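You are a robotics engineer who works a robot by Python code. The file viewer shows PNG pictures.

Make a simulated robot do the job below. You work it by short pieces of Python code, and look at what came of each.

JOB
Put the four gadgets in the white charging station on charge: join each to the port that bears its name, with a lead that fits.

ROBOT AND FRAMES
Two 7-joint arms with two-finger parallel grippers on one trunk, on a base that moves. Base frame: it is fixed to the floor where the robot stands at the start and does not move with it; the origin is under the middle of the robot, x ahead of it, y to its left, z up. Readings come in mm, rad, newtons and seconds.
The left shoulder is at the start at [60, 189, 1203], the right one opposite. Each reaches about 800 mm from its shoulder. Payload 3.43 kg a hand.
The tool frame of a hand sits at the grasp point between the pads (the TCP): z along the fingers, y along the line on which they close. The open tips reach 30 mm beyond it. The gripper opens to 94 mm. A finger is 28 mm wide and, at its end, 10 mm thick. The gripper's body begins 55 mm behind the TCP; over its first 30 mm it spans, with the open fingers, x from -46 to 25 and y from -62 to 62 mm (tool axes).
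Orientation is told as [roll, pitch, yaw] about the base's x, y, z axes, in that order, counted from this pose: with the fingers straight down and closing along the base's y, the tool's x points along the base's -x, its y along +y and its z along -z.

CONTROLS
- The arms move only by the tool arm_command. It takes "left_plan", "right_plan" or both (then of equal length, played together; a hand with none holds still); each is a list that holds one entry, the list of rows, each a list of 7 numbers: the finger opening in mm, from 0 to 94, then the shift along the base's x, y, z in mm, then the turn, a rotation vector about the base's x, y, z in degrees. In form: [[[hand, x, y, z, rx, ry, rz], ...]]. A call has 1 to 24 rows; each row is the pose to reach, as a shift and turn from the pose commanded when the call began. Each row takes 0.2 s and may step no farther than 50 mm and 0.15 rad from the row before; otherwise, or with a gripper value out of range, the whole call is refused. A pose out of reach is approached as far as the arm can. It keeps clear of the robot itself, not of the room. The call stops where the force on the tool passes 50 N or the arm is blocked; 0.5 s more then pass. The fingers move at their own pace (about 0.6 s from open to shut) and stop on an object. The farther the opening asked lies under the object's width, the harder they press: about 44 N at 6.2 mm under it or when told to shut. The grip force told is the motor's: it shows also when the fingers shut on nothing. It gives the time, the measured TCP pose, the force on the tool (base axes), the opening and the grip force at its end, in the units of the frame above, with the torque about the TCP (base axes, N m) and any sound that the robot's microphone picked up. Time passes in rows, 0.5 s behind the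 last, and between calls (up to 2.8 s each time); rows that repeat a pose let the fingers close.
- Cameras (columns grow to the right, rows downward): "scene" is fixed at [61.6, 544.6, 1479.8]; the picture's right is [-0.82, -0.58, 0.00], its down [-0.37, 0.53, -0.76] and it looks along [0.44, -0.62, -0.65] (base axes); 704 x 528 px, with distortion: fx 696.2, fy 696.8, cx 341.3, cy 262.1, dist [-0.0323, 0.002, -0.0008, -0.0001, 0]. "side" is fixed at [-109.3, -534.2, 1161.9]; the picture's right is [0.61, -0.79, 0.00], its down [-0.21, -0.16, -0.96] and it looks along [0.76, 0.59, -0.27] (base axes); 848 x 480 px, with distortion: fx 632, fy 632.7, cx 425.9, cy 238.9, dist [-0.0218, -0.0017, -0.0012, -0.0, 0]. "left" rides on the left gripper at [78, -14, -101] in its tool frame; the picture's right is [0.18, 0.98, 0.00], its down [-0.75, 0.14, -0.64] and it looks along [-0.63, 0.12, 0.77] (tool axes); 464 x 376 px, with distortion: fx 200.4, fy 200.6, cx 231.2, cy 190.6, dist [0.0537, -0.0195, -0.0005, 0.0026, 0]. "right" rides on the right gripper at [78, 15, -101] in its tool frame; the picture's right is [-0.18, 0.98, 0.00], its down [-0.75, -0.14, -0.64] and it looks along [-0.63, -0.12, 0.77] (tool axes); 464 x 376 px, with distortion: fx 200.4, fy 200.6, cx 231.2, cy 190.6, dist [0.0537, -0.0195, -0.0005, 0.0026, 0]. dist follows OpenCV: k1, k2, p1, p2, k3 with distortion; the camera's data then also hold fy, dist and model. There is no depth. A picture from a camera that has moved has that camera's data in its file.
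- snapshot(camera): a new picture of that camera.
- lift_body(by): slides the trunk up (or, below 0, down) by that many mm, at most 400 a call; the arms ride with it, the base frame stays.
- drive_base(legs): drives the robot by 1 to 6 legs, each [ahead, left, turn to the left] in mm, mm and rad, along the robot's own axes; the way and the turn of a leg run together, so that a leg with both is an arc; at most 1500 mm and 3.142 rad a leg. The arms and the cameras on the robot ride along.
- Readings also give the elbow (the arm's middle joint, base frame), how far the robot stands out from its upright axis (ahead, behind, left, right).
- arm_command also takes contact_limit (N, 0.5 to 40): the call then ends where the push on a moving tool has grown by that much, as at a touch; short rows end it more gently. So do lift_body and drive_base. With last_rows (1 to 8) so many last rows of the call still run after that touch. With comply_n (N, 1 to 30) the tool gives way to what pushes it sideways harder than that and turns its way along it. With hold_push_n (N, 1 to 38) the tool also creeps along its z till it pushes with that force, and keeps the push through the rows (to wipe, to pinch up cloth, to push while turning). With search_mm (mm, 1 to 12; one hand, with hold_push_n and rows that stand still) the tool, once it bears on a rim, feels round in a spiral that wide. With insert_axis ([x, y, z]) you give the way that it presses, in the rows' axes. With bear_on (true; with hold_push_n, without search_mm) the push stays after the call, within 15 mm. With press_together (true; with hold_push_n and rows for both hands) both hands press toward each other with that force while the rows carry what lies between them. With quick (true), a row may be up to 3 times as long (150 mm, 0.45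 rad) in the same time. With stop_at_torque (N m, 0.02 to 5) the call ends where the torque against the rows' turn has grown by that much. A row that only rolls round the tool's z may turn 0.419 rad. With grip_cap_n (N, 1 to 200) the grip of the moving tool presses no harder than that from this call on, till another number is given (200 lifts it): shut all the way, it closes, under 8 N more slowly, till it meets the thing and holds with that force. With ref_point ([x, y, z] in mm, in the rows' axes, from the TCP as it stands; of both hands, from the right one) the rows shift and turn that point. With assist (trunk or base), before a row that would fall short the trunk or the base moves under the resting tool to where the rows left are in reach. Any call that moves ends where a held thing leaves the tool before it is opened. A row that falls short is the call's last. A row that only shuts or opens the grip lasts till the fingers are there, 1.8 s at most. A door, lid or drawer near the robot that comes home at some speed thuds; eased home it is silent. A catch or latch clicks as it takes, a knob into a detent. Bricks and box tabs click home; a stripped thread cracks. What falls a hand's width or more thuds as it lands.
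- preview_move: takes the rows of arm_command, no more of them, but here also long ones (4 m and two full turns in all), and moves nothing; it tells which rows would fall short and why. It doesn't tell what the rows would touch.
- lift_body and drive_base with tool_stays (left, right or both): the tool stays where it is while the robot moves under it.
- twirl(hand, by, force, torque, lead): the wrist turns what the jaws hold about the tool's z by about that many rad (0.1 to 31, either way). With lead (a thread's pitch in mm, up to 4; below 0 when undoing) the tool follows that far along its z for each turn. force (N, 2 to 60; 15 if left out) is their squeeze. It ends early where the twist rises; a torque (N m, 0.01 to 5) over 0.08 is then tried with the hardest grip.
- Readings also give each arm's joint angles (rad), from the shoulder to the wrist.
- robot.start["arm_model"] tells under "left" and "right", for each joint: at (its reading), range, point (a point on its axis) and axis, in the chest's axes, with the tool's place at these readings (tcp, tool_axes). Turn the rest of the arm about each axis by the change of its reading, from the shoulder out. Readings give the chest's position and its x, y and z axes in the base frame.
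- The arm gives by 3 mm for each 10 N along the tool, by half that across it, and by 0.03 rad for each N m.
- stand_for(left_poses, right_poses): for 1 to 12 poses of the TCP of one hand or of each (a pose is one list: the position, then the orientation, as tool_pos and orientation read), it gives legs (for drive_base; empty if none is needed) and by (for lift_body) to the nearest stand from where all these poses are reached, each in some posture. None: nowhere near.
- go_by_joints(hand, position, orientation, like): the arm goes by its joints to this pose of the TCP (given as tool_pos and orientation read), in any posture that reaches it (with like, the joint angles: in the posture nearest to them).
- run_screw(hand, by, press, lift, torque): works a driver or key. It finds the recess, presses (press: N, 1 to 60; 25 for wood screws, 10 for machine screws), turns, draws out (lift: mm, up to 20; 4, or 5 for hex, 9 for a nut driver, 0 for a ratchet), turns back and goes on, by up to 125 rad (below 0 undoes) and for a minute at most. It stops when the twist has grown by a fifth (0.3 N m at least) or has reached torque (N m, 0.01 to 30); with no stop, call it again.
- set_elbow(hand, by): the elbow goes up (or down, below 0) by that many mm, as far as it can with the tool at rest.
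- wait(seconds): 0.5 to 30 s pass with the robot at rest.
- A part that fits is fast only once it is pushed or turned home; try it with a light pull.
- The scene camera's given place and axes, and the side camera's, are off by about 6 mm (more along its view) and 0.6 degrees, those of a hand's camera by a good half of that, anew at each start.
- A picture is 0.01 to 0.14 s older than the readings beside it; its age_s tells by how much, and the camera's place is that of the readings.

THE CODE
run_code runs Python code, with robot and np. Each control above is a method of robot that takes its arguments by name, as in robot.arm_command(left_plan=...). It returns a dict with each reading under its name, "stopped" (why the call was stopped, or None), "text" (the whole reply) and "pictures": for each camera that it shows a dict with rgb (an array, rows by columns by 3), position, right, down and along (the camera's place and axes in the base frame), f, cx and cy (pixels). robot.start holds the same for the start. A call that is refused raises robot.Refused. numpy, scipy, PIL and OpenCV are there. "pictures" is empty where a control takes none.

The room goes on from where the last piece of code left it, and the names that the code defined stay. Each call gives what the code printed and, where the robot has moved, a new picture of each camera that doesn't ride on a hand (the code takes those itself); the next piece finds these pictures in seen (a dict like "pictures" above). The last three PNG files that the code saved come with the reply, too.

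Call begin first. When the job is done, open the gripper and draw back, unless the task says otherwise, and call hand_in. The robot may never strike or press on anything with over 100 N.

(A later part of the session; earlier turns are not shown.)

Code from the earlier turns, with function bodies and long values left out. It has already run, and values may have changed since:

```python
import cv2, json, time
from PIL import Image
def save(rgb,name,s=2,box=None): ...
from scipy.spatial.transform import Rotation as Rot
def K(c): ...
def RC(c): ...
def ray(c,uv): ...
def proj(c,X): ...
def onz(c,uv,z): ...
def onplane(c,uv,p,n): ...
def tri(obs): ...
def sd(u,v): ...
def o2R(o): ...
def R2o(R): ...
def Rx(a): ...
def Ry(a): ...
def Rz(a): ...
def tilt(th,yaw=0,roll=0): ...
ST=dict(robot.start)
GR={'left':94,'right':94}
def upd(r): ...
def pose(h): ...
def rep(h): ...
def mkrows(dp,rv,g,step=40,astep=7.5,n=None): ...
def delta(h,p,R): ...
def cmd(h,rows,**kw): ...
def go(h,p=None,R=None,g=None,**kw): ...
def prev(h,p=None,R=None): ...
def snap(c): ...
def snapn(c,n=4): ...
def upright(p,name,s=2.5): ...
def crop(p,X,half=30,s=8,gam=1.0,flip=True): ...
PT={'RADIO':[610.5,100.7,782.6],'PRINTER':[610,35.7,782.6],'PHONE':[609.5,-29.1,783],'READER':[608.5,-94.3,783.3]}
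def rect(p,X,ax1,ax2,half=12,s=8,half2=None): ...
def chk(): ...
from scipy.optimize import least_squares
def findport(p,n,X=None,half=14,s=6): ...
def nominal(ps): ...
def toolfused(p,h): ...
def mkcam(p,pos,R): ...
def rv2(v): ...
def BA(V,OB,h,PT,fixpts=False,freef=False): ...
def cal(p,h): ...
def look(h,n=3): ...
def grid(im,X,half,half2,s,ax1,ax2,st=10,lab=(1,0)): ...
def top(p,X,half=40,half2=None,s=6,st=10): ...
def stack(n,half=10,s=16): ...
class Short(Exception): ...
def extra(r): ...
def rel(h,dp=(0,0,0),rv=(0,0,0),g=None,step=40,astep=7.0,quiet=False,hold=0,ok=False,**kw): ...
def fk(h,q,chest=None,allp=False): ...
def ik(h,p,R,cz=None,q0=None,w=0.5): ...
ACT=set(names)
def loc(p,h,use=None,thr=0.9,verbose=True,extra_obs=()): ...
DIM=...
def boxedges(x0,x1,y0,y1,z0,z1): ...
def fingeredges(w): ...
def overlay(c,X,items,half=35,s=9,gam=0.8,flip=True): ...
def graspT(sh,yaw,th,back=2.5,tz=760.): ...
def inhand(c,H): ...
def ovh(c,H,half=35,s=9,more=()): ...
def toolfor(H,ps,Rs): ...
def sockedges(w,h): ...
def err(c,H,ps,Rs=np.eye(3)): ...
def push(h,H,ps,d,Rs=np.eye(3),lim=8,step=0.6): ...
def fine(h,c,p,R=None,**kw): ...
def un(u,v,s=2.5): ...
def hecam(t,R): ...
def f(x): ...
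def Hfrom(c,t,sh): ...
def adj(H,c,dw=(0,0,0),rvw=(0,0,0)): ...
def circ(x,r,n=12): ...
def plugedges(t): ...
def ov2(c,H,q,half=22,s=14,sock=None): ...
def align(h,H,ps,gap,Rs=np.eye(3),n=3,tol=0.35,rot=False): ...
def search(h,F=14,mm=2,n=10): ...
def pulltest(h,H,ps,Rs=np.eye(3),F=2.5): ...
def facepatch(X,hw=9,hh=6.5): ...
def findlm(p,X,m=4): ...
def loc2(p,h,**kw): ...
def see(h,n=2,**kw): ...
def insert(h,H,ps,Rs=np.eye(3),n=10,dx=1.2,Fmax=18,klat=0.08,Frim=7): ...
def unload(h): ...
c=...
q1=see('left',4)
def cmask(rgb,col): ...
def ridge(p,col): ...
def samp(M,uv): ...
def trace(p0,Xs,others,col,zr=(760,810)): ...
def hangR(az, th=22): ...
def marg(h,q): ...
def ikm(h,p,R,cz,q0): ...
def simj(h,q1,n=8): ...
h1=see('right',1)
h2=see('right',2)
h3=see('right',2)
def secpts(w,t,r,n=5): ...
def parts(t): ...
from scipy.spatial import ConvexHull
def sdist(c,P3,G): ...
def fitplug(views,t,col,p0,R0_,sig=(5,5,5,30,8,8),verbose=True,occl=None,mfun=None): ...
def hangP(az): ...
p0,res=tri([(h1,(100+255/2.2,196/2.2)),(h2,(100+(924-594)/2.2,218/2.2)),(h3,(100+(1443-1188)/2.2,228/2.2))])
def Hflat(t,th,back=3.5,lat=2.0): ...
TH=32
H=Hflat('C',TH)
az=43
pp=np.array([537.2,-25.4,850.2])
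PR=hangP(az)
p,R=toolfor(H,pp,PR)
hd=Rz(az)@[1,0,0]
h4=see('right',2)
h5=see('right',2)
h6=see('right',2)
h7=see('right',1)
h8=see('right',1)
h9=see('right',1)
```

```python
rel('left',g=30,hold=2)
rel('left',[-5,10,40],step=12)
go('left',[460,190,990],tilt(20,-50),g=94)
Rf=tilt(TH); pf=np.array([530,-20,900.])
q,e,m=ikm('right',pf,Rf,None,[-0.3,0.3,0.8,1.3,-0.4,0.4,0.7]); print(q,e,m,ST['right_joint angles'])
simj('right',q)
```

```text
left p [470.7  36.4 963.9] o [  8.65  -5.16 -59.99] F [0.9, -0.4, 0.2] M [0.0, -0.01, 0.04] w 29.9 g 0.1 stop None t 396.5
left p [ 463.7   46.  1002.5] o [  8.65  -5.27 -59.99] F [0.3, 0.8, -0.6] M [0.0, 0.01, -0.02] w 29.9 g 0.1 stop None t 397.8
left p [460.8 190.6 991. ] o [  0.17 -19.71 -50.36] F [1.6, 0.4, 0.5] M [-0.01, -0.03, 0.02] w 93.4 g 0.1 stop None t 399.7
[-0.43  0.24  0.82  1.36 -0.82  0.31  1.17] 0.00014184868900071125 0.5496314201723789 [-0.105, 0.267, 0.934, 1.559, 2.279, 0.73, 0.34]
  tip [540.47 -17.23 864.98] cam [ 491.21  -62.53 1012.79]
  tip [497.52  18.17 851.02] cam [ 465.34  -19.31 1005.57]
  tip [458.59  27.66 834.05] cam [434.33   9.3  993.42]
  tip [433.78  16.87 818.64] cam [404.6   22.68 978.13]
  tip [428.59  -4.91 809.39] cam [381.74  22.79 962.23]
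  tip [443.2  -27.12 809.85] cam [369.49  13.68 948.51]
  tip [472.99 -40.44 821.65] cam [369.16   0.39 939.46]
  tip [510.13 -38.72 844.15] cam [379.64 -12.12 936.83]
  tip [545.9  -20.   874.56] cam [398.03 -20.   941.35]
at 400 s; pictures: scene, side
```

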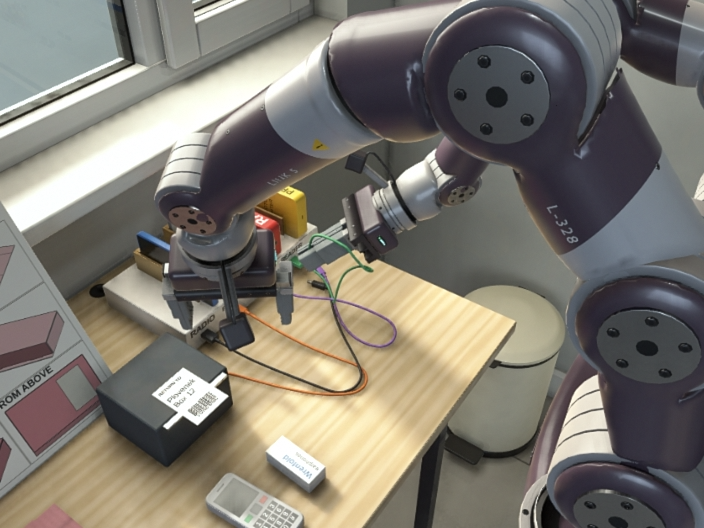

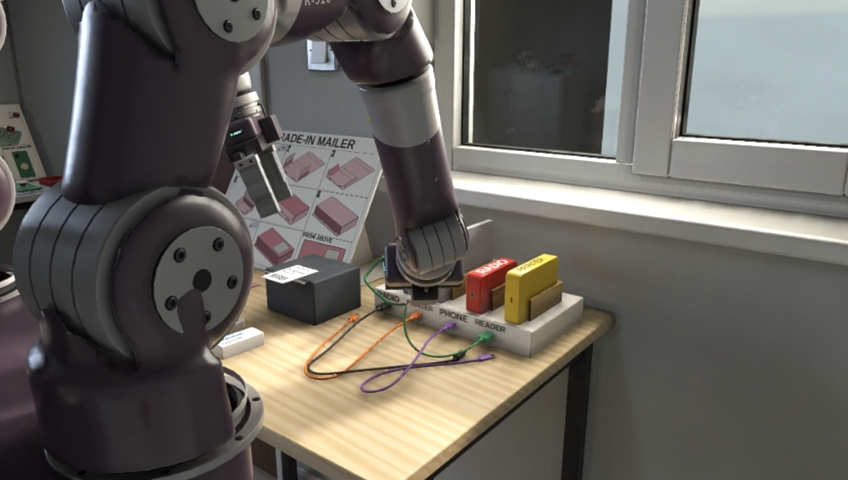

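```python
def arcrows(h,q1,p1,R1,n=22):
    q0=np.array(ST[h+'_joint angles']); p0,Rs=pose(h); rows=[]
    Ra=fk(h,q0)[1]; Rb=fk(h,q1)[1]
    ea=Rot.from_matrix(Rs@Ra.T).as_rotvec(degrees=True); eb=Rot.from_matrix(R1@Rb.T).as_rotvec(degrees=True)
    out=[]
    for t in np.linspace(0,1,n+1)[1:]:
        R=rv2(ea*(1-t)+eb*t)@fk(h,q0+(q1-q0)*t)[1]; out.append((p0+(np.array(p1)-p0)*t,R))
    return out
def runway(h,W,per=12,preview=False,**kw):
    pb,Rb=pose(h)
    for i in range(0,len(W),per):
        seg=W[i:i+per]
        rows=[[float(GR[h])]+(p-pb).tolist()+Rot.from_matrix(R@Rb.T).as_rotvec(degrees=True).tolist() for p,R in seg]
        if preview: print(robot.preview_move(**{h+'_plan':[rows]})['text']); return
        r=cmd(h,rows,**kw); ex=extra(r); rep(h); print(ST[h+'_joint angles'],ex)
        if r['stopped'] or any('out of reach' in l for l in ex): raise Short(str(ex))
        pb,Rb=seg[-1]
W=arcrows('right',q,pf,Rf,24)
runway('right',W,per=24,preview=True)
runway('right',W)
```

```text
every row is in reach
right p [528.  -28.4 889.4] o [ 12.2   17.25 -61.94] F [0.3, 0.1, -0.8] M [-0.02, 0.02, 0.0] w 4.5 g 44.0 stop None t 403.1
[-0.187, 0.616, 0.342, 1.367, 0.517, 0.763, 0.932] []
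right p [530.8 -19.4 902.3] o [  0.29 -32.03   0.23] F [0.4, 1.3, 0.3] M [-0.02, 0.02, -0.01] w 4.5 g 44.0 stop None t 405.9
[-0.436, 0.302, 0.663, 1.487, -0.927, 0.279, 1.281] []
at 406 s; pictures: scene, side
```

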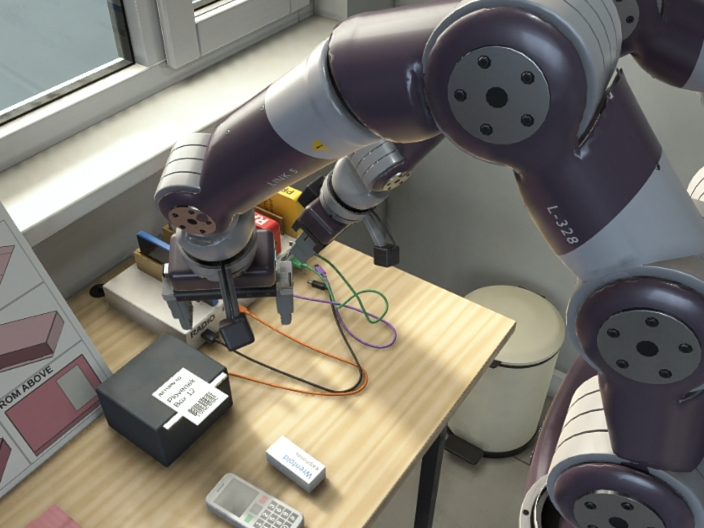

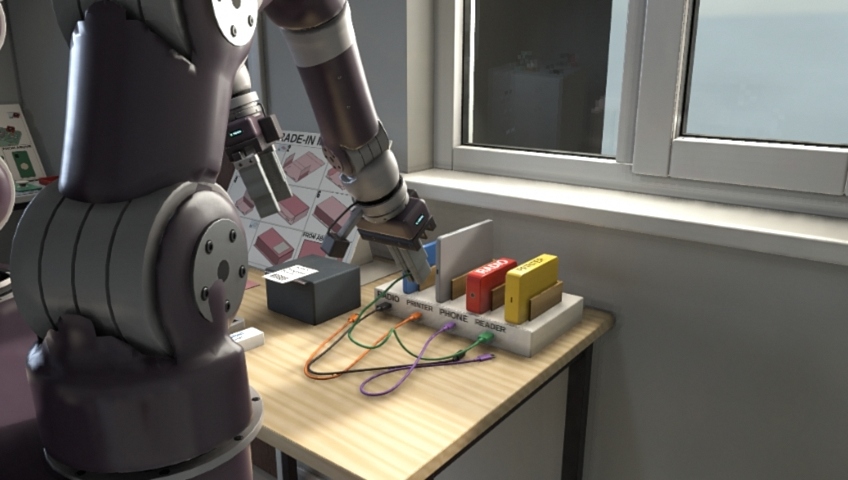

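```python
go('right',[500,-20,905],tilt(TH))
go('left',[520,130,925],tilt(33,-80),step=25)
r=prev('left',[538,45,900],tilt(35,-90))
go('left',[538,45,900],tilt(35,-90),step=15); print(ST['left_joint angles'])
m1=see('left',4); m0=see('right',2)
pp,PR=inhand(m0,H)
upright(m1,'b.png')
Image.fromarray(np.hstack([overlay(m1,pp,[],22,14),overlay(m1,pp,[(plugedges('C'),pp,PR,(255,0,0)),(fingeredges(4.6),*m0['tool'],(0,0,255))],22,14)])).save('a.png')
```

```text
right p [499.6 -20.7 903.7] o [ -0.52 -32.2    0.06] F [-0.2, 0.4, 0.0] M [0.01, 0.01, -0.02] w 4.5 g 44.1 stop None t 407.2
left p [520.5 129.3 924.9] o [ -0.17 -33.46 -80.04] F [-0.4, -0.2, -0.5] M [-0.02, 0.01, 0.01] w 93.4 g 0.1 stop None t 409.4
every row is in reach
left p [537.3  44.7 899. ] o [ -0.29 -34.61 -89.55] F [0.4, 0.0, 0.5] M [0.01, -0.01, 0.0] w 93.4 g 0.1 stop None t 411.2
[-0.058, 0.674, 0.356, 1.274, 0.768, 0.96, -2.002]
loc left tool [538.37  45.48 900.03] [ -0.12 -34.96 -90.09] corr [ 0.4   0.59  0.08 -0.33 -0.15 -0.38] {'phone': 0.07, 'reader': 0.1, 't3': 0.12, 't4': 0.13, 't5': 0.08}
loc right tool [498.51 -20.02 903.21] [ -0.42 -32.5    0.14] corr [ 0.05  1.81 -0.76  0.01 -0.22  0.1 ] {'printer': 0.12, 'reader': 0.09, 't5': 0.01, 't6': 0.04, 't10': 0.14, 't11': 0.08}
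at 411 s; pictures: scene, side, b.png, a.png
```

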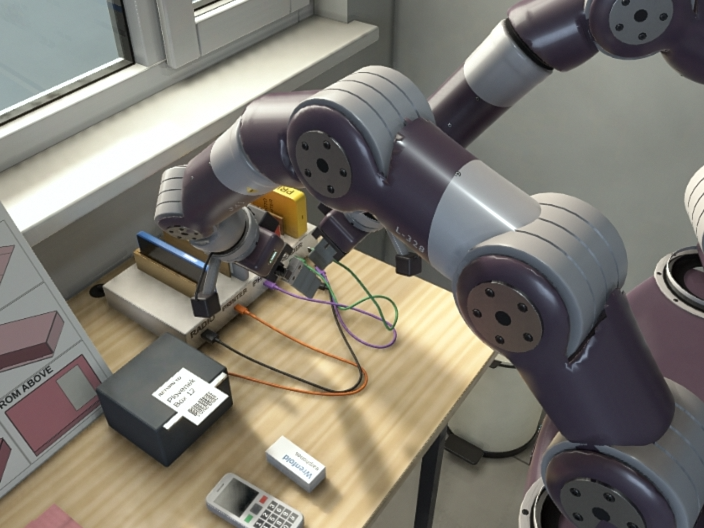

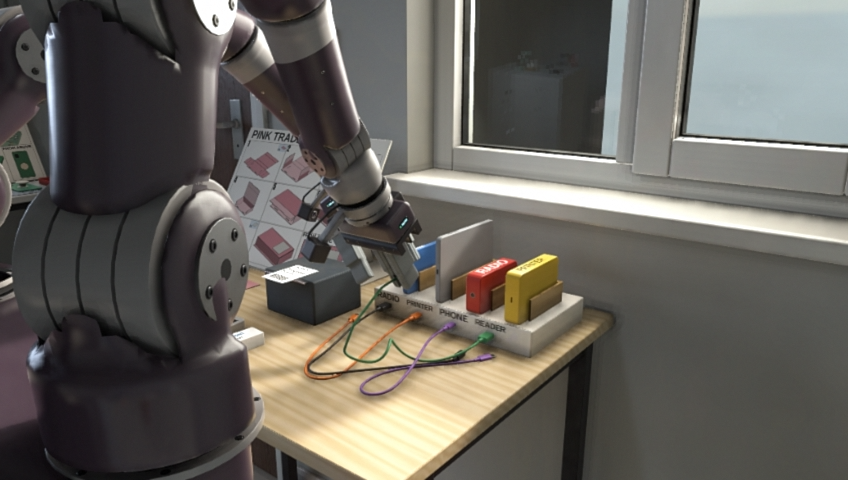

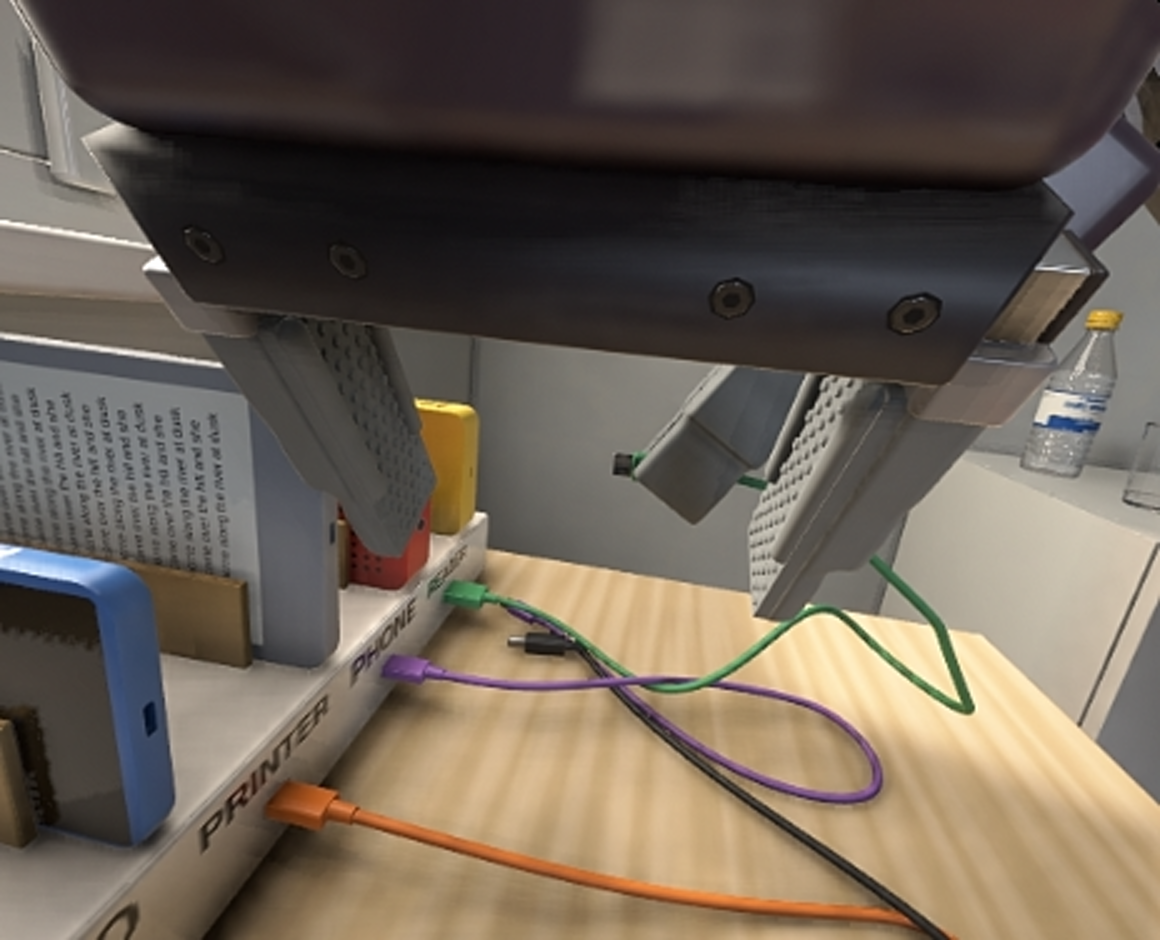

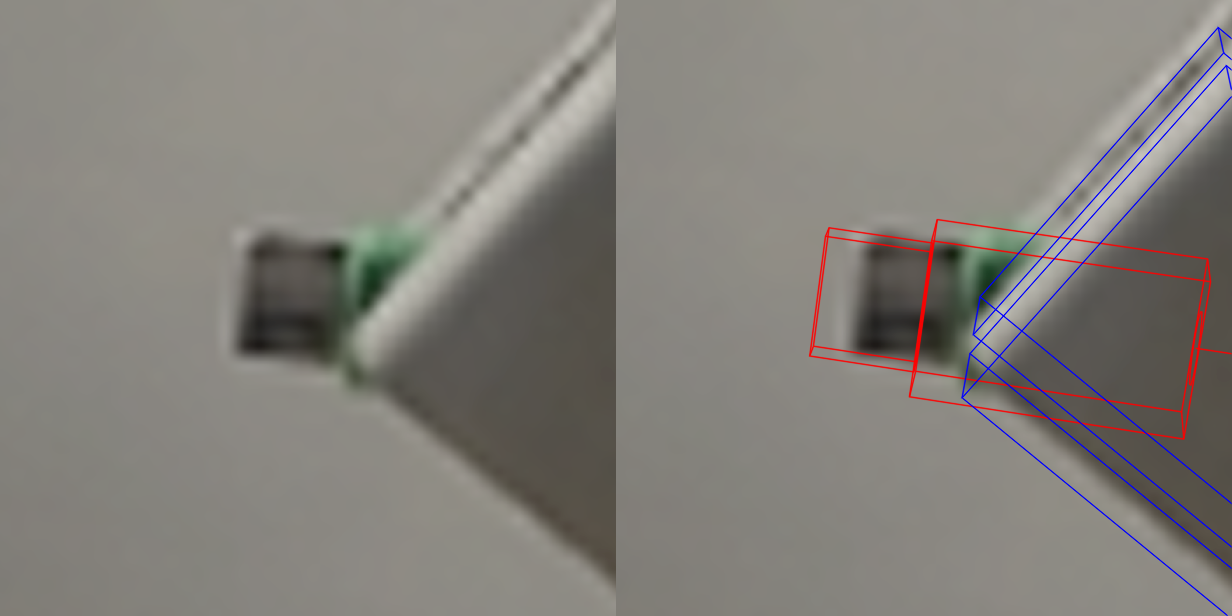

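```python
def fitshell(q,c,H,verbose=True,dx0=0):
    # dark shell against a plain background, seen from the side; returns shift along plug x,y and pitch about plug z
    pp,PR=inhand(c,H); d=DIM[H['t']]; s=secpts(d['sw'],d['st'],d['st']/2-0.01)
    P3=np.vstack([np.c_[np.full(len(s),x),s] for x in (-4,d['sl'])])
    p0=pp+PR[:,0]*dx0
    uv=proj(q,p0+P3@PR.T); lo=np.floor(uv.min(0)-5).astype(int); hi=np.ceil(uv.max(0)+5).astype(int)
    G=np.mgrid[lo[0]:hi[0],lo[1]:hi[1]].reshape(2,-1).T; g=q['rgb'].astype(float).mean(2)[G[:,1],G[:,0]]; G=G.astype(float)
    j=proj(q,p0+PR[:,0]*1.3); a=proj(q,p0+PR[:,0]*7)-j; a/=np.linalg.norm(a)
    keep=((G-j)@a>0)&(sdist(q,p0+P3@PR.T,G)<4); G=G[keep]; g=g[keep]
    def f(x):
        R=PR@rv2([0,0,x[2]]); p=p0+PR@[x[0],x[1],0]; dd=sdist(q,p+P3@R.T,G)-x[5]
        m=1/(1+np.exp(np.clip(dd/0.3,-30,30))); return np.append((x[3]*(1-m)+x[4]*m-g)/8,x[5]/0.3)
    s_=least_squares(f,[0,0,0,np.percentile(g,80),np.percentile(g,15),0],loss='soft_l1')
    if verbose: print('shell dx %.2f dy %.2f pitch %.1f'%(s_.x[0]+dx0,s_.x[1],s_.x[2]),s_.x[3:],'cost %.0f'%s_.cost)
    return s_.x[0]+dx0,s_.x[1],s_.x[2]
res=[fitshell(m1,m0,H,dx0=-2.7)]; ms=[m1]
for d in ([0,-7,-6],[6,0,-5],[-6,0,-4]):
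    rel('left',d,quiet=True,ok=True); m=see('left',3,verbose=False); m0=see('right',2,verbose=False); ms.append(m); res.append(fitshell(m,m0,H,dx0=-2.7))
res=np.array(res); print(res.mean(0))
def adjp(H,dx,dy,pitch,dz=0):
    H=dict(H); H['p']=H['p']+H['R']@[dx,dy,dz]; H['R']=H['R']@rv2([0,0,pitch]); return H
H1=adjp(H,*res.mean(0)); pp,PR=inhand(m0,H1)
Image.fromarray(np.hstack([overlay(ms[-1],pp,[],16,19),overlay(ms[-1],pp,[(plugedges('C'),pp,PR,(255,0,0))],16,19)])).save('a.png')
```

```text
shell dx -2.61 dy -0.30 pitch 0.3 [120.82  45.62  -0.11] cost 63
shell dx -2.63 dy -0.48 pitch 1.6 [118.15  51.71  -0.07] cost 59
shell dx -2.65 dy -0.68 pitch 2.9 [127.06  63.96  -0.04] cost 76
shell dx -2.89 dy -0.80 pitch 0.5 [128.34  61.54   0.01] cost 96
[-2.7  -0.57  1.3 ]
at 413 s; pictures: scene, side, a.png
```

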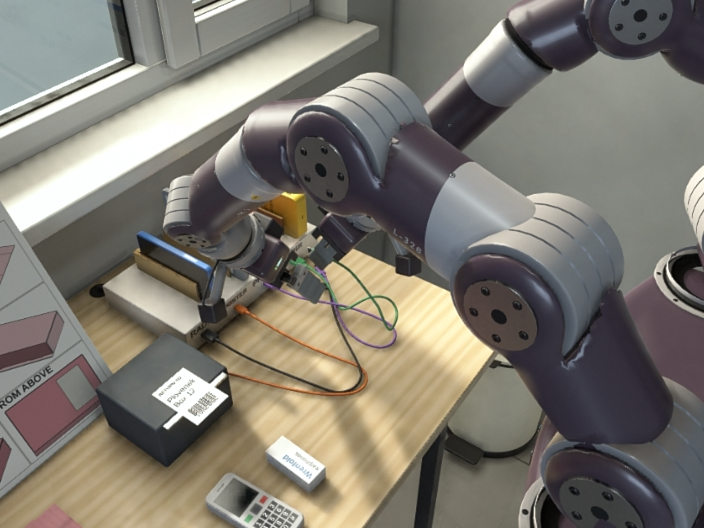

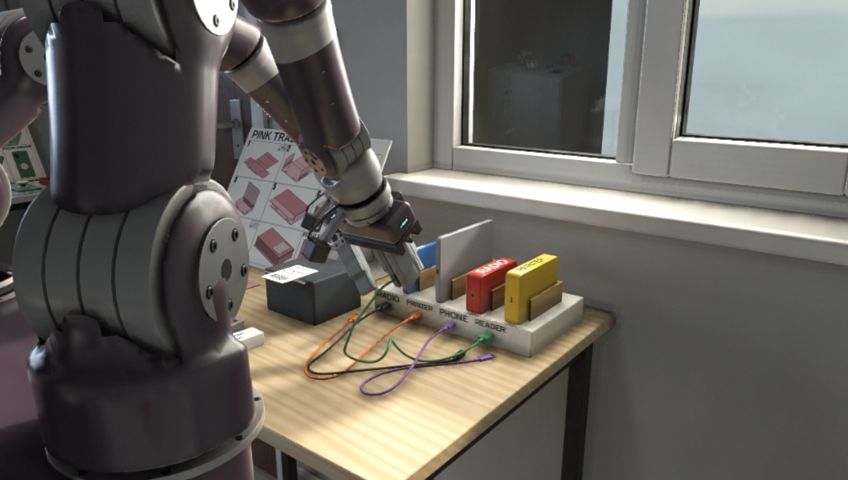

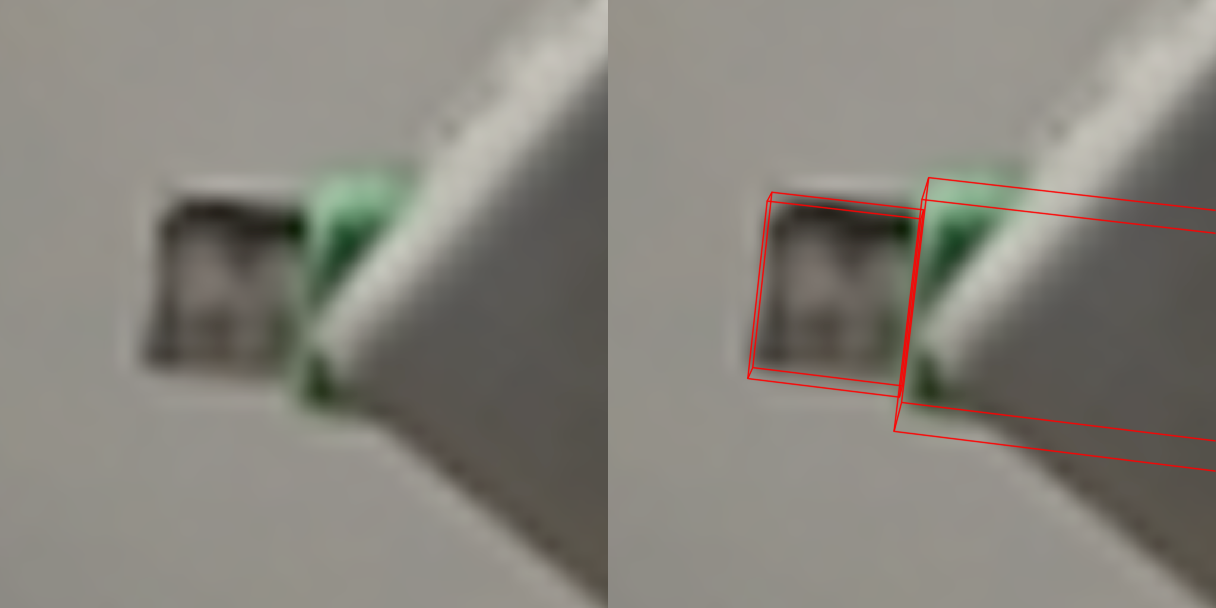

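```python
H=H1; H['p']=H['p']+[0,-1.0,0]
RS=np.array([[1,0,0],[0,0,-1],[0,1,0.]]).T
go('left',[545,130,925],tilt(30,-85),g=0,step=20)
r=prev('left',[585,115,905],tilt(30,-82))
go('left',[585,115,905],tilt(30,-82),step=15); print(ST['left_joint angles'])
p,R=toolfor(H,PT['reader']-[7+12,0,0],RS); print(p,np.degrees(R2o(R)))
go('right',p+[-25,0,5],R,step=15)
go('right',p,R,step=8); print(ST['right_joint angles'])
c=see('right'); err(c,H,PT['reader'],RS); q1=see('left',3)
SG=lambda n:(sockedges(8.6,2.8),PT[n],RS,(0,255,0))
Image.fromarray(ov2(c,H,q1,30,12,SG('reader'))).save('a.png')
upright(c,'b.png'); upright(q1,'c.png')
```

```text
left p [542.8 130.2 924.1] o [  0.57 -30.08 -85.31] F [0.4, 0.1, 0.1] M [0.0, 0.0, 0.01] w 0.1 g 33.4 stop None t 414.9
every row is in reach
left p [581.7 116.3 907. ] o [ -0.11 -30.02 -82.28] F [0.3, 0.5, 0.5] M [0.02, -0.02, -0.04] w 0.1 g 33.6 stop None t 416.3
  >> ['left hand out of reach, approached as far as the arm can: row 4 (row 4: joint 6 at its end (1 is at the shoulder); short by 5.0 mm and 0.0 rad)']
Traceback (most recent call last):
  File "code76", line 6, in <module>
    go('left',[585,115,905],tilt(30,-82),step=15); print(ST['left_joint angles'])
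    ~~^^^^^^^^^^^^^^^^^^^^^^^^^^^^^^^^^^^^^^^^^^^
  File "code3", line 42, in go
    dp,rv=delta(h,p,R); return rel(h,dp,rv,g,**kw)
                               ~~~^^^^^^^^^^^^^^^^
  File "code19", line 17, in rel
    if bad and not ok: raise Short(str(r['stopped'])+str(ex))
                       ^^^^^^^^^^^^^^^^^^^^^^^^^^^^^^^^^^^^^^
Short: None['left hand out of reach, approached as far as the arm can: row 4 (row 4: joint 6 at its end (1 is at the shoulder); short by 5.0 mm and 0.0 rad)']
at 416 s; pictures: scene, side
```

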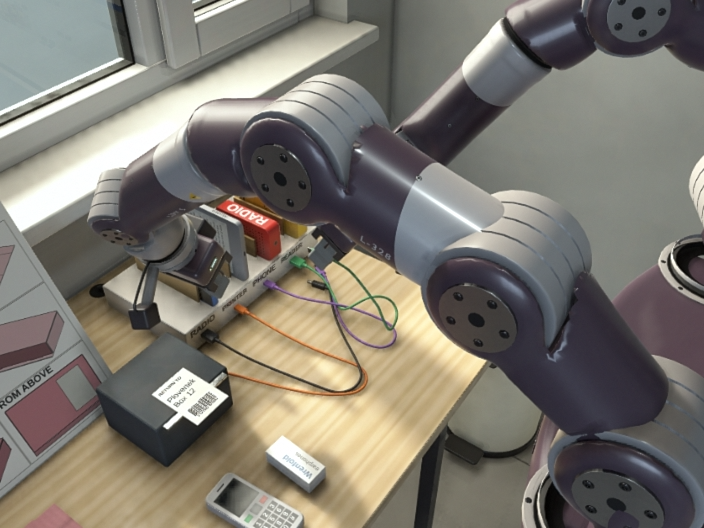

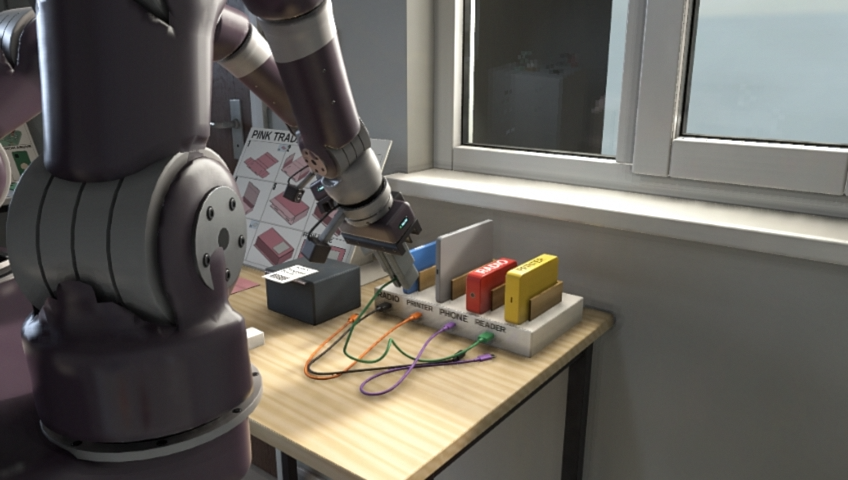

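```python
p,R=toolfor(H,PT['reader']-[7+12,0,0],RS); print(p,np.degrees(R2o(R)))
go('right',p+[-25,0,5],R,step=15)
go('right',p,R,step=8); print(ST['right_joint angles'])
c=see('right'); err(c,H,PT['reader'],RS); q1=see('left',3)
SG=lambda n:(sockedges(8.6,2.8),PT[n],RS,(0,255,0))
Image.fromarray(ov2(c,H,q1,30,12,SG('reader'))).save('a.png')
upright(c,'b.png'); upright(q1,'c.png')
```

```text
[578.82  10.93 871.79] [  0.  -33.3   0. ]
right p [553.1  10.1 874.3] o [  0.11 -32.95  -0.23] F [0.1, -0.5, 0.0] M [-0.02, 0.0, 0.01] w 4.5 g 44.2 stop None t 418.3
right p [579.9  11.7 872.7] o [ -0.06 -33.52   0.  ] F [0.5, 0.1, -0.6] M [-0.01, 0.0, 0.02] w 4.5 g 43.4 stop None t 419.6
[-0.461, 0.543, 0.698, 1.166, -0.911, 0.316, 1.279]
loc right tool [579.85  13.67 872.61] [  0.07 -33.45   0.04] corr [ 0.04  2.42 -0.36  0.06  0.12  0.08] {'printer': 0.23, 'phone': 0.1, 'radio': 0.06, 't0': 0.03, 't3': 0.07, 't4': 0.06, 't5': 0.0, 't6': 0.09, 't7': 0.04, 't8': 0.02, 't9': 0.06, 't10': 0.1, 't11': 0.04}
tip-socket [-10.93   2.8    0.91] rot [ 0.06 -0.15  0.08]
loc left tool [582.37 116.2  906.29] [ -0.14 -30.1  -82.16] corr [ 0.39 -0.89 -0.79 -0.1   0.05  0.03] {'phone': 0.03, 't0': 0.02}
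at 420 s; pictures: scene, side, a.png, b.png, c.png
```

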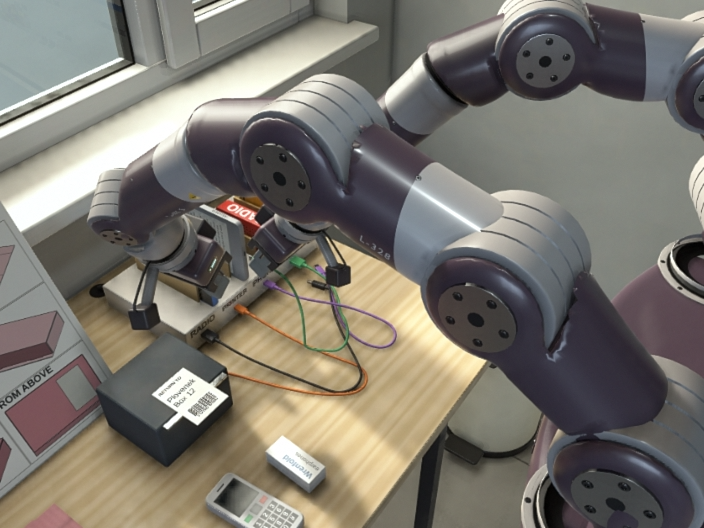

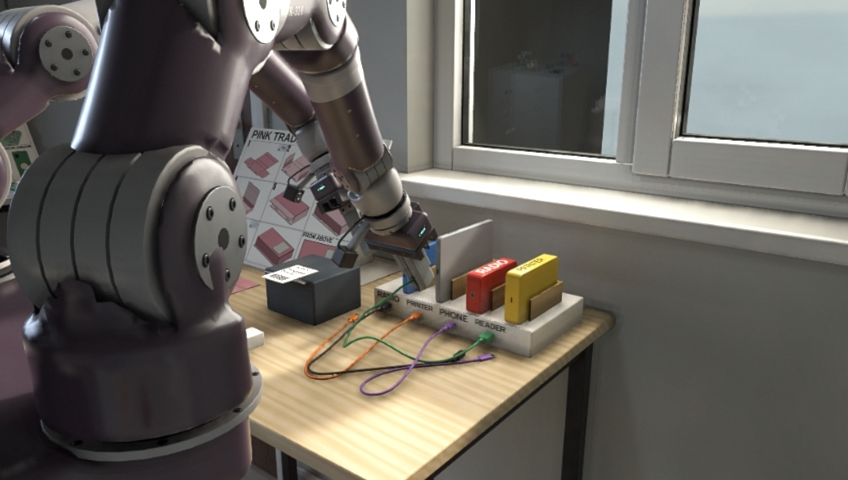

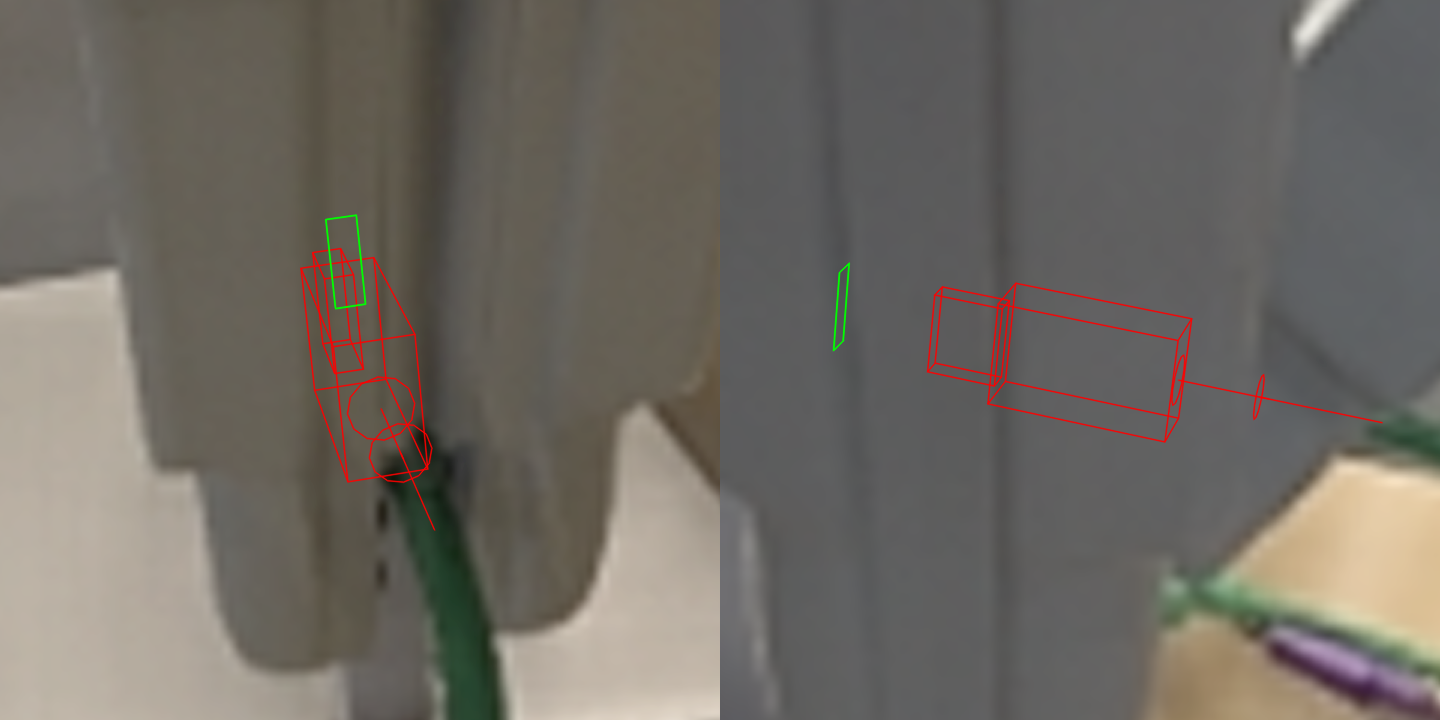

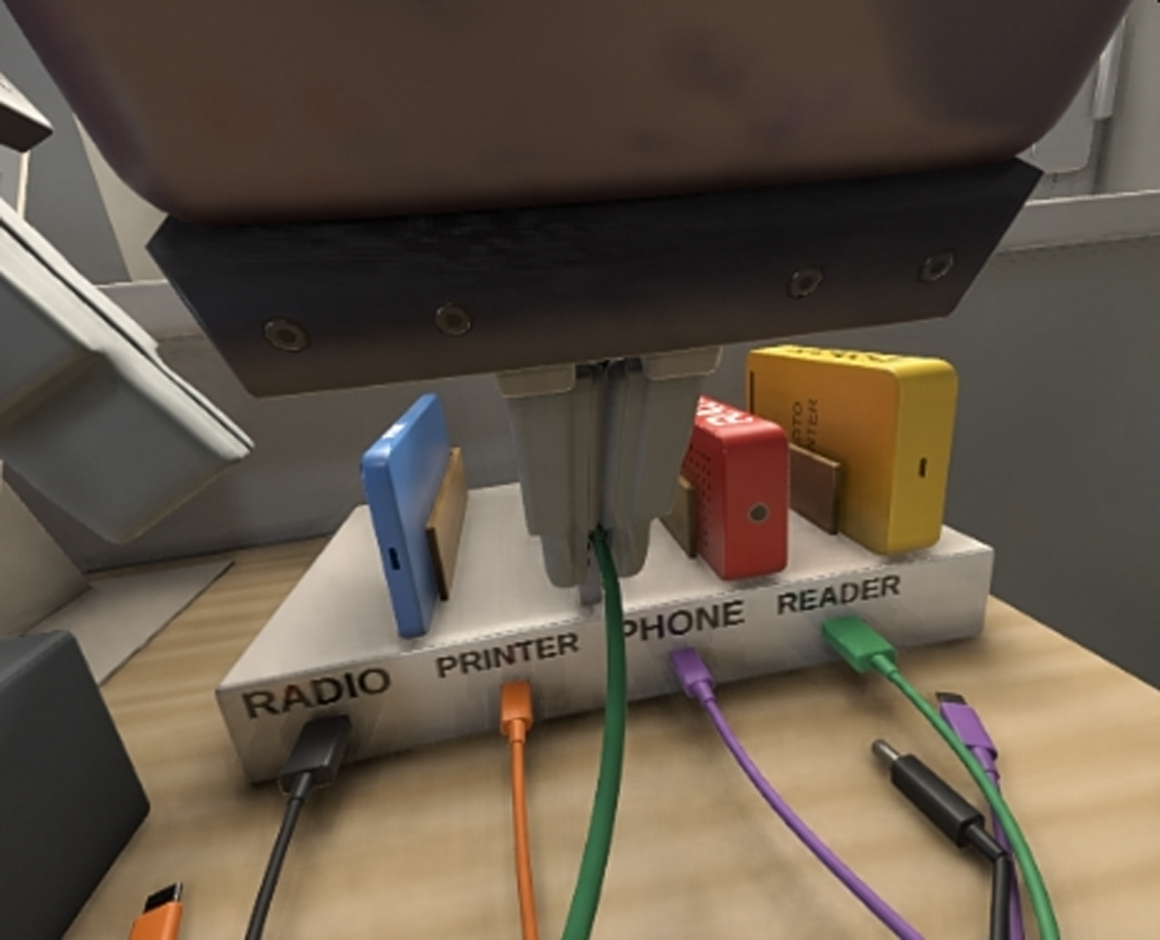

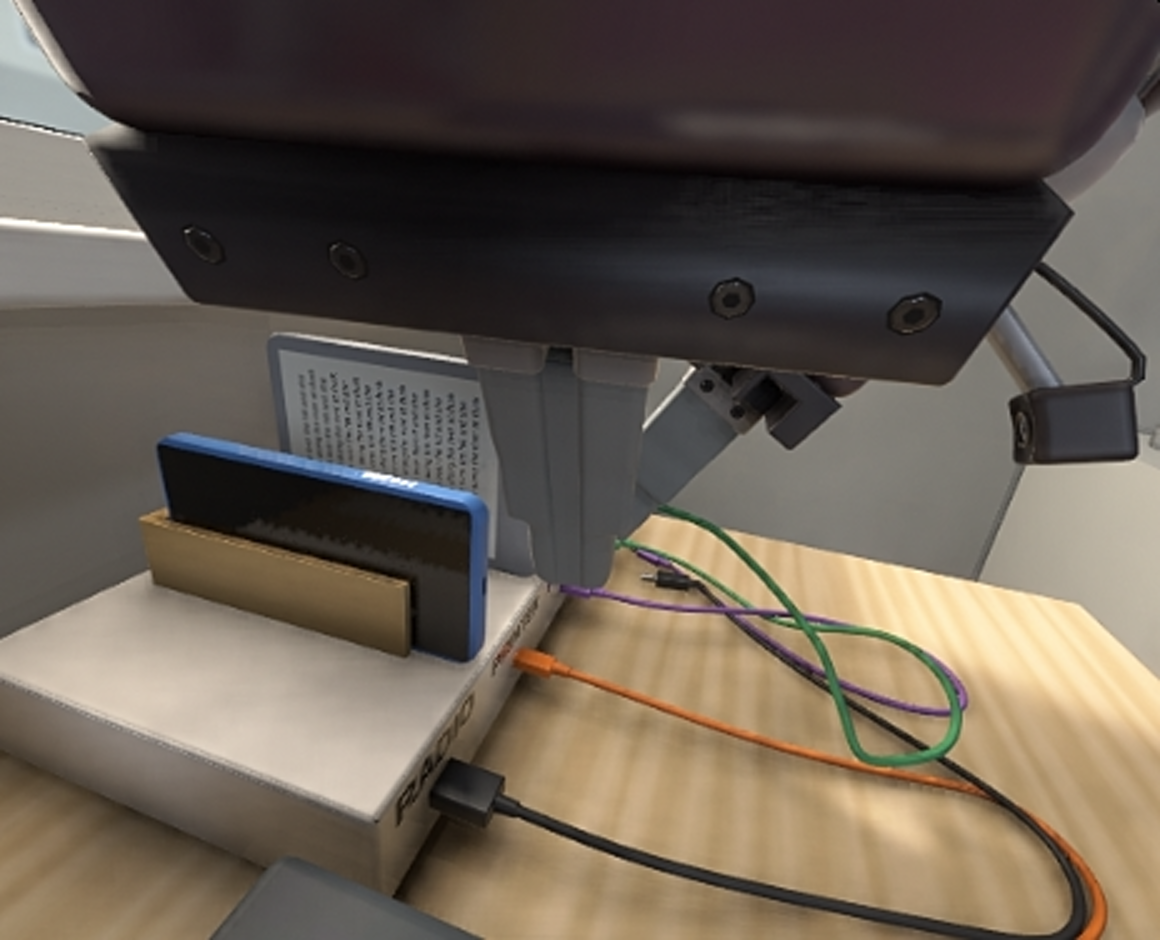

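```python
rel('left',[-4,8,3],g=50)
ACT.discard('reader')
c=align('right',H,PT['reader'],3,RS)
q1=see('left',3)
Image.fromarray(ov2(c,H,q1,24,15,SG('reader'))).save('a.png')
upright(q1,'c.png')
```

```text
left p [578.4 124.8 909.3] o [ -0.23 -30.14 -82.05] F [-0.2, -0.5, 0.4] M [-0.03, 0.03, 0.0] w 50.4 g 0.1 stop None t 420.5
tip-socket [-11.17   2.75   0.87] rot [ 0.09 -0.14  0.09]
tip-socket [-1.8  -0.34  0.53] rot [ 0.05 -0.13  0.04]
tip-socket [-1.51 -0.36  0.5 ] rot [ 0.05 -0.16  0.05]
tip-socket [-3.05  0.18 -0.37] rot [ 0.07 -0.16  0.08]
loc left tool [578.47 124.16 909.46] [ -0.23 -30.11 -82.07] corr [-0.03 -0.1   0.05 -0.01  0.   -0.01] {'t0': 0.0}
at 423 s; pictures: scene, side, a.png, c.png
```

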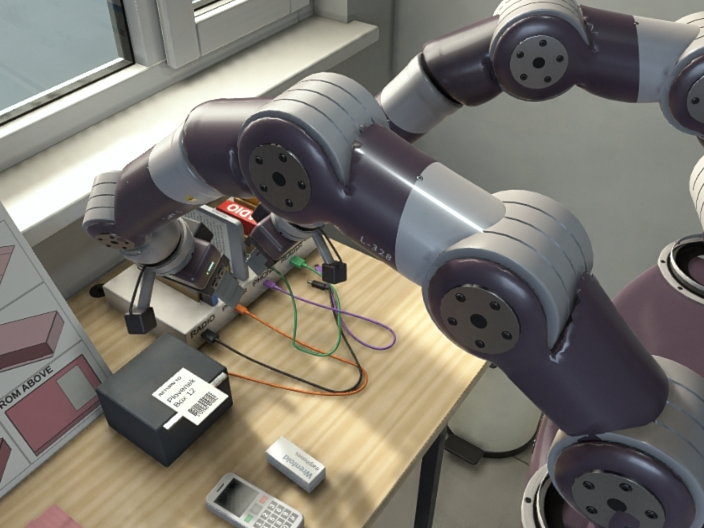

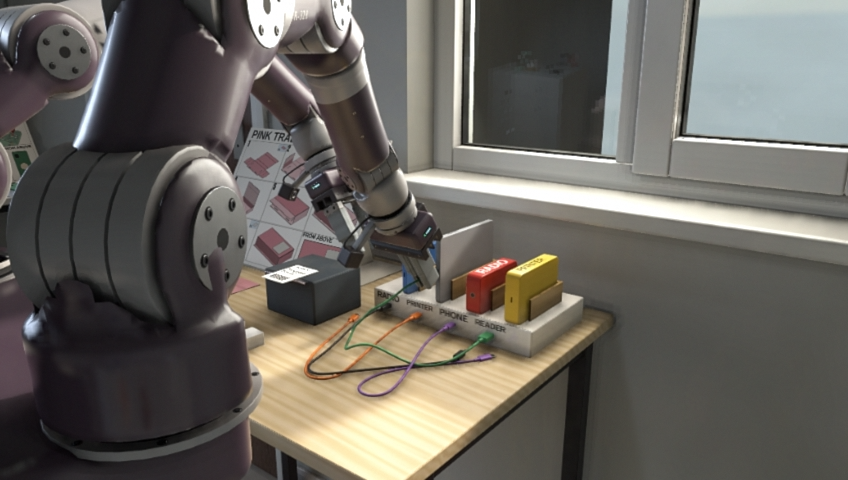

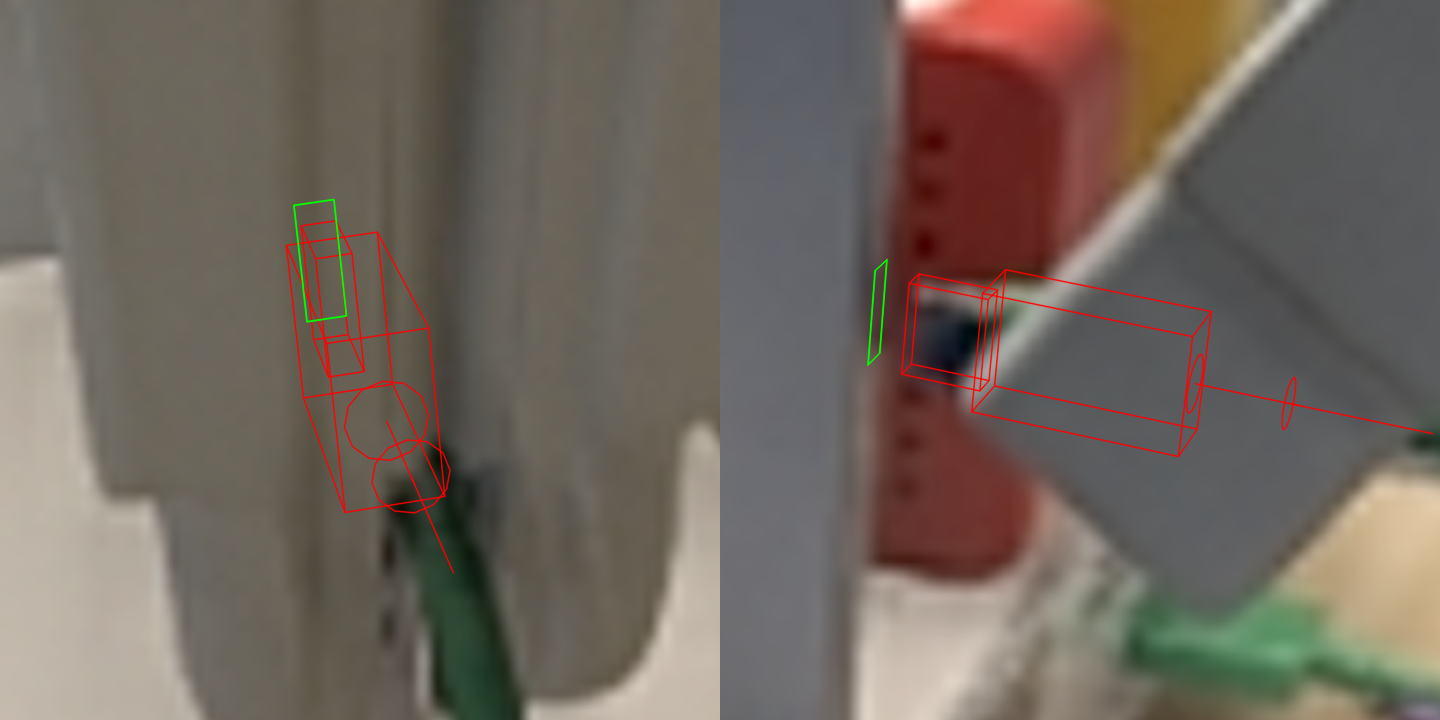

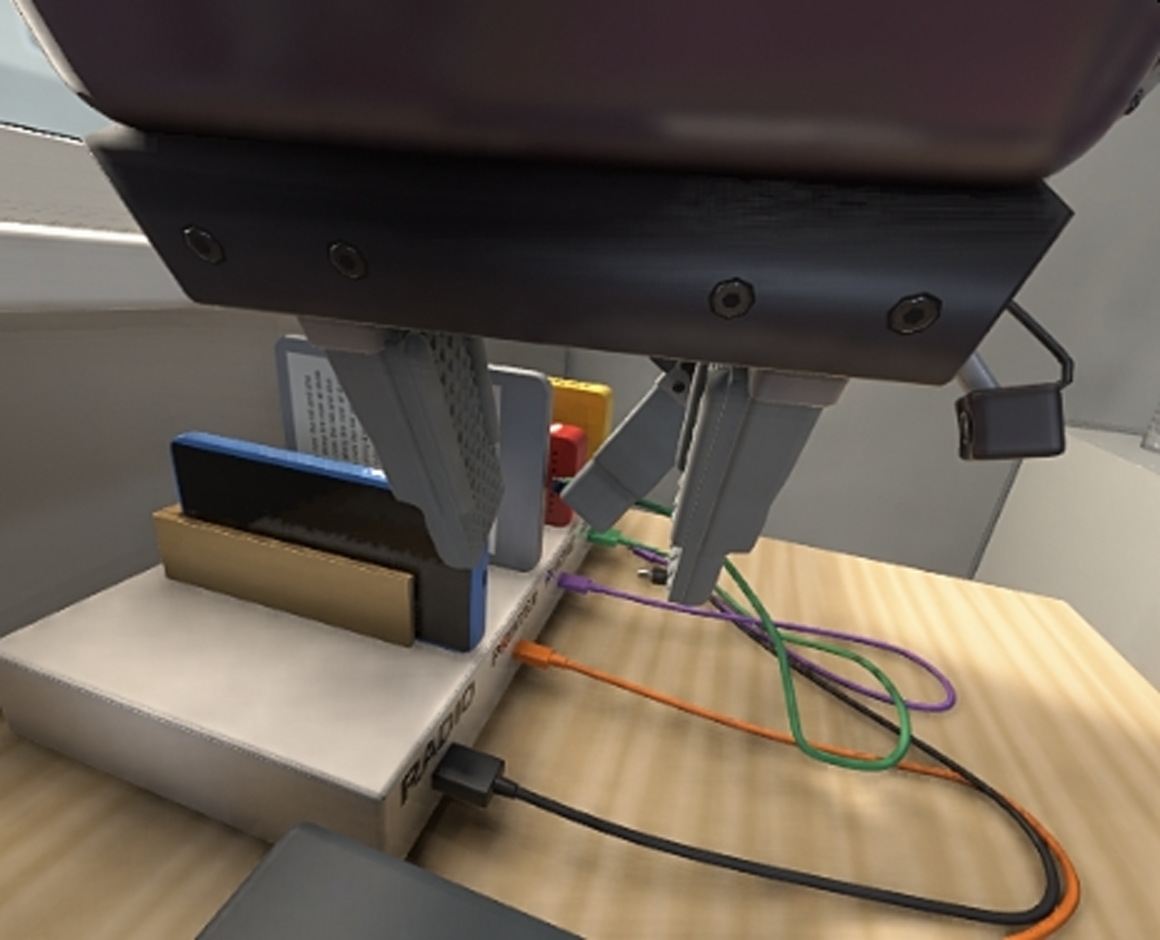

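```python
def track(ref,cur,box,m=8):
    # box in upright 2.5x coords
    u0,v0=un(box[2],box[3]).astype(int); u1,v1=un(box[0],box[1]).astype(int)
    a=ref['rgb'].astype(np.float32).mean(2); b=cur['rgb'].astype(np.float32).mean(2)
    T=cv2.resize(a[v0:v1,u0:u1],None,fx=4,fy=4,interpolation=cv2.INTER_CUBIC); I=cv2.resize(b[v0-m:v1+m,u0-m:u1+m],None,fx=4,fy=4,interpolation=cv2.INTER_CUBIC)
    r=cv2.matchTemplate(I,T,cv2.TM_CCOEFF_NORMED); j,i=np.unravel_index(r.argmax(),r.shape); return (-(i/4-m),-(j/4-m),round(float(r[j,i]),2))
def insert2(h,H,ps,Rs,oh,ref,boxes,n=10,dx=1.2,Fmax=18,klat=0.08,Frim=6,mv=3):
    lat=np.zeros(3)
    for i in range(n):
        r=rel(h,np.array([dx,0,0])+lat,step=0.5,hold=3,quiet=True); f=np.array(ST[h+'_wrist_force'])
        o=snapn(oh,2); t=[track(ref,o,b) for b in boxes]
        print('F',f,'trk',[tuple(map(float,x)) for x in t],end=' ')
        c=see(h,verbose=False); e,_=err(c,H,ps,Rs)
        lat=np.array([0,f[1],f[2]])*klat*(np.abs(f)>1.5)
        if any('snap' in l or 'click' in l for l in extra(r)): return c,True
        if f[0]<-Fmax or np.hypot(f[1],f[2])>10: return c,False
        if f[0]<-Frim and e[0]<0.8: return c,False
        if max(np.hypot(x[0],x[1]) for x in t)>mv: return c,False
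    return c,False
ref=q1; boxes=[(280,345,335,430),(505,362,550,400),(500,530,548,578)]
c,ok=insert2('right',H,PT['reader'],RS,'left',ref,boxes,n=7,dx=1.0)
q1=see('left',3)
Image.fromarray(ov2(c,H,q1,24,15,SG('reader'))).save('a.png')
```

```text
F [-0.2  0.  -1.4] trk [(-0.0, -0.0, 1.0), (-0.25, -0.0, 1.0), (-0.0, -0.0, 1.0)] tip-socket [-2.35  0.34 -0.8 ] rot [ 0.07 -0.17  0.07]
F [-0.3  0.3  0.1] trk [(-0.0, -0.0, 1.0), (-0.0, -0.0, 1.0), (-0.0, -0.0, 1.0)] tip-socket [-2.34  0.37 -0.86] rot [ 0.07 -0.19  0.08]
F [0.2 0.  0.2] trk [(-0.0, -0.0, 1.0), (-0.0, -0.0, 1.0), (-0.0, -0.0, 1.0)] tip-socket [-1.35  0.03 -0.26] rot [ 0.08 -0.13  0.08]
F [-0.6  0.8 -0.6] trk [(-0.25, -0.0, 0.99), (-0.5, -0.0, 0.99), (-0.0, -0.0, 0.99)] tip-socket [-0.36  0.59 -0.49] rot [ 0.07 -0.09  0.06]
F [-2.3  0.  -0.2] trk [(-0.25, -0.0, 0.99), (-0.25, 0.25, 0.99), (-0.25, 0.25, 0.99)] tip-socket [ 0.21  1.11 -0.51] rot [ 0.06 -0.03  0.05]
F [-3.   0.2 -0.8] trk [(-0.25, -0.0, 0.98), (-1.0, -0.0, 0.99), (-0.25, 0.25, 0.99)] tip-socket [ 0.78  0.89 -0.44] rot [0.02 0.02 0.05]
F [-5.5 -0.3  0.8] trk [(-0.5, -0.0, 0.98), (-0.5, 0.25, 0.99), (-0.5, 0.25, 0.98)] tip-socket [ 0.83  0.81 -0.5 ] rot [ 0.04 -0.05  0.07]
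loc left tool [578.1  124.27 909.65] [ -0.22 -30.11 -82.08] corr [-0.06 -0.1   0.04 -0.01  0.01 -0.01] {'t0': 0.0}
at 430 s; pictures: scene, side, a.png
```

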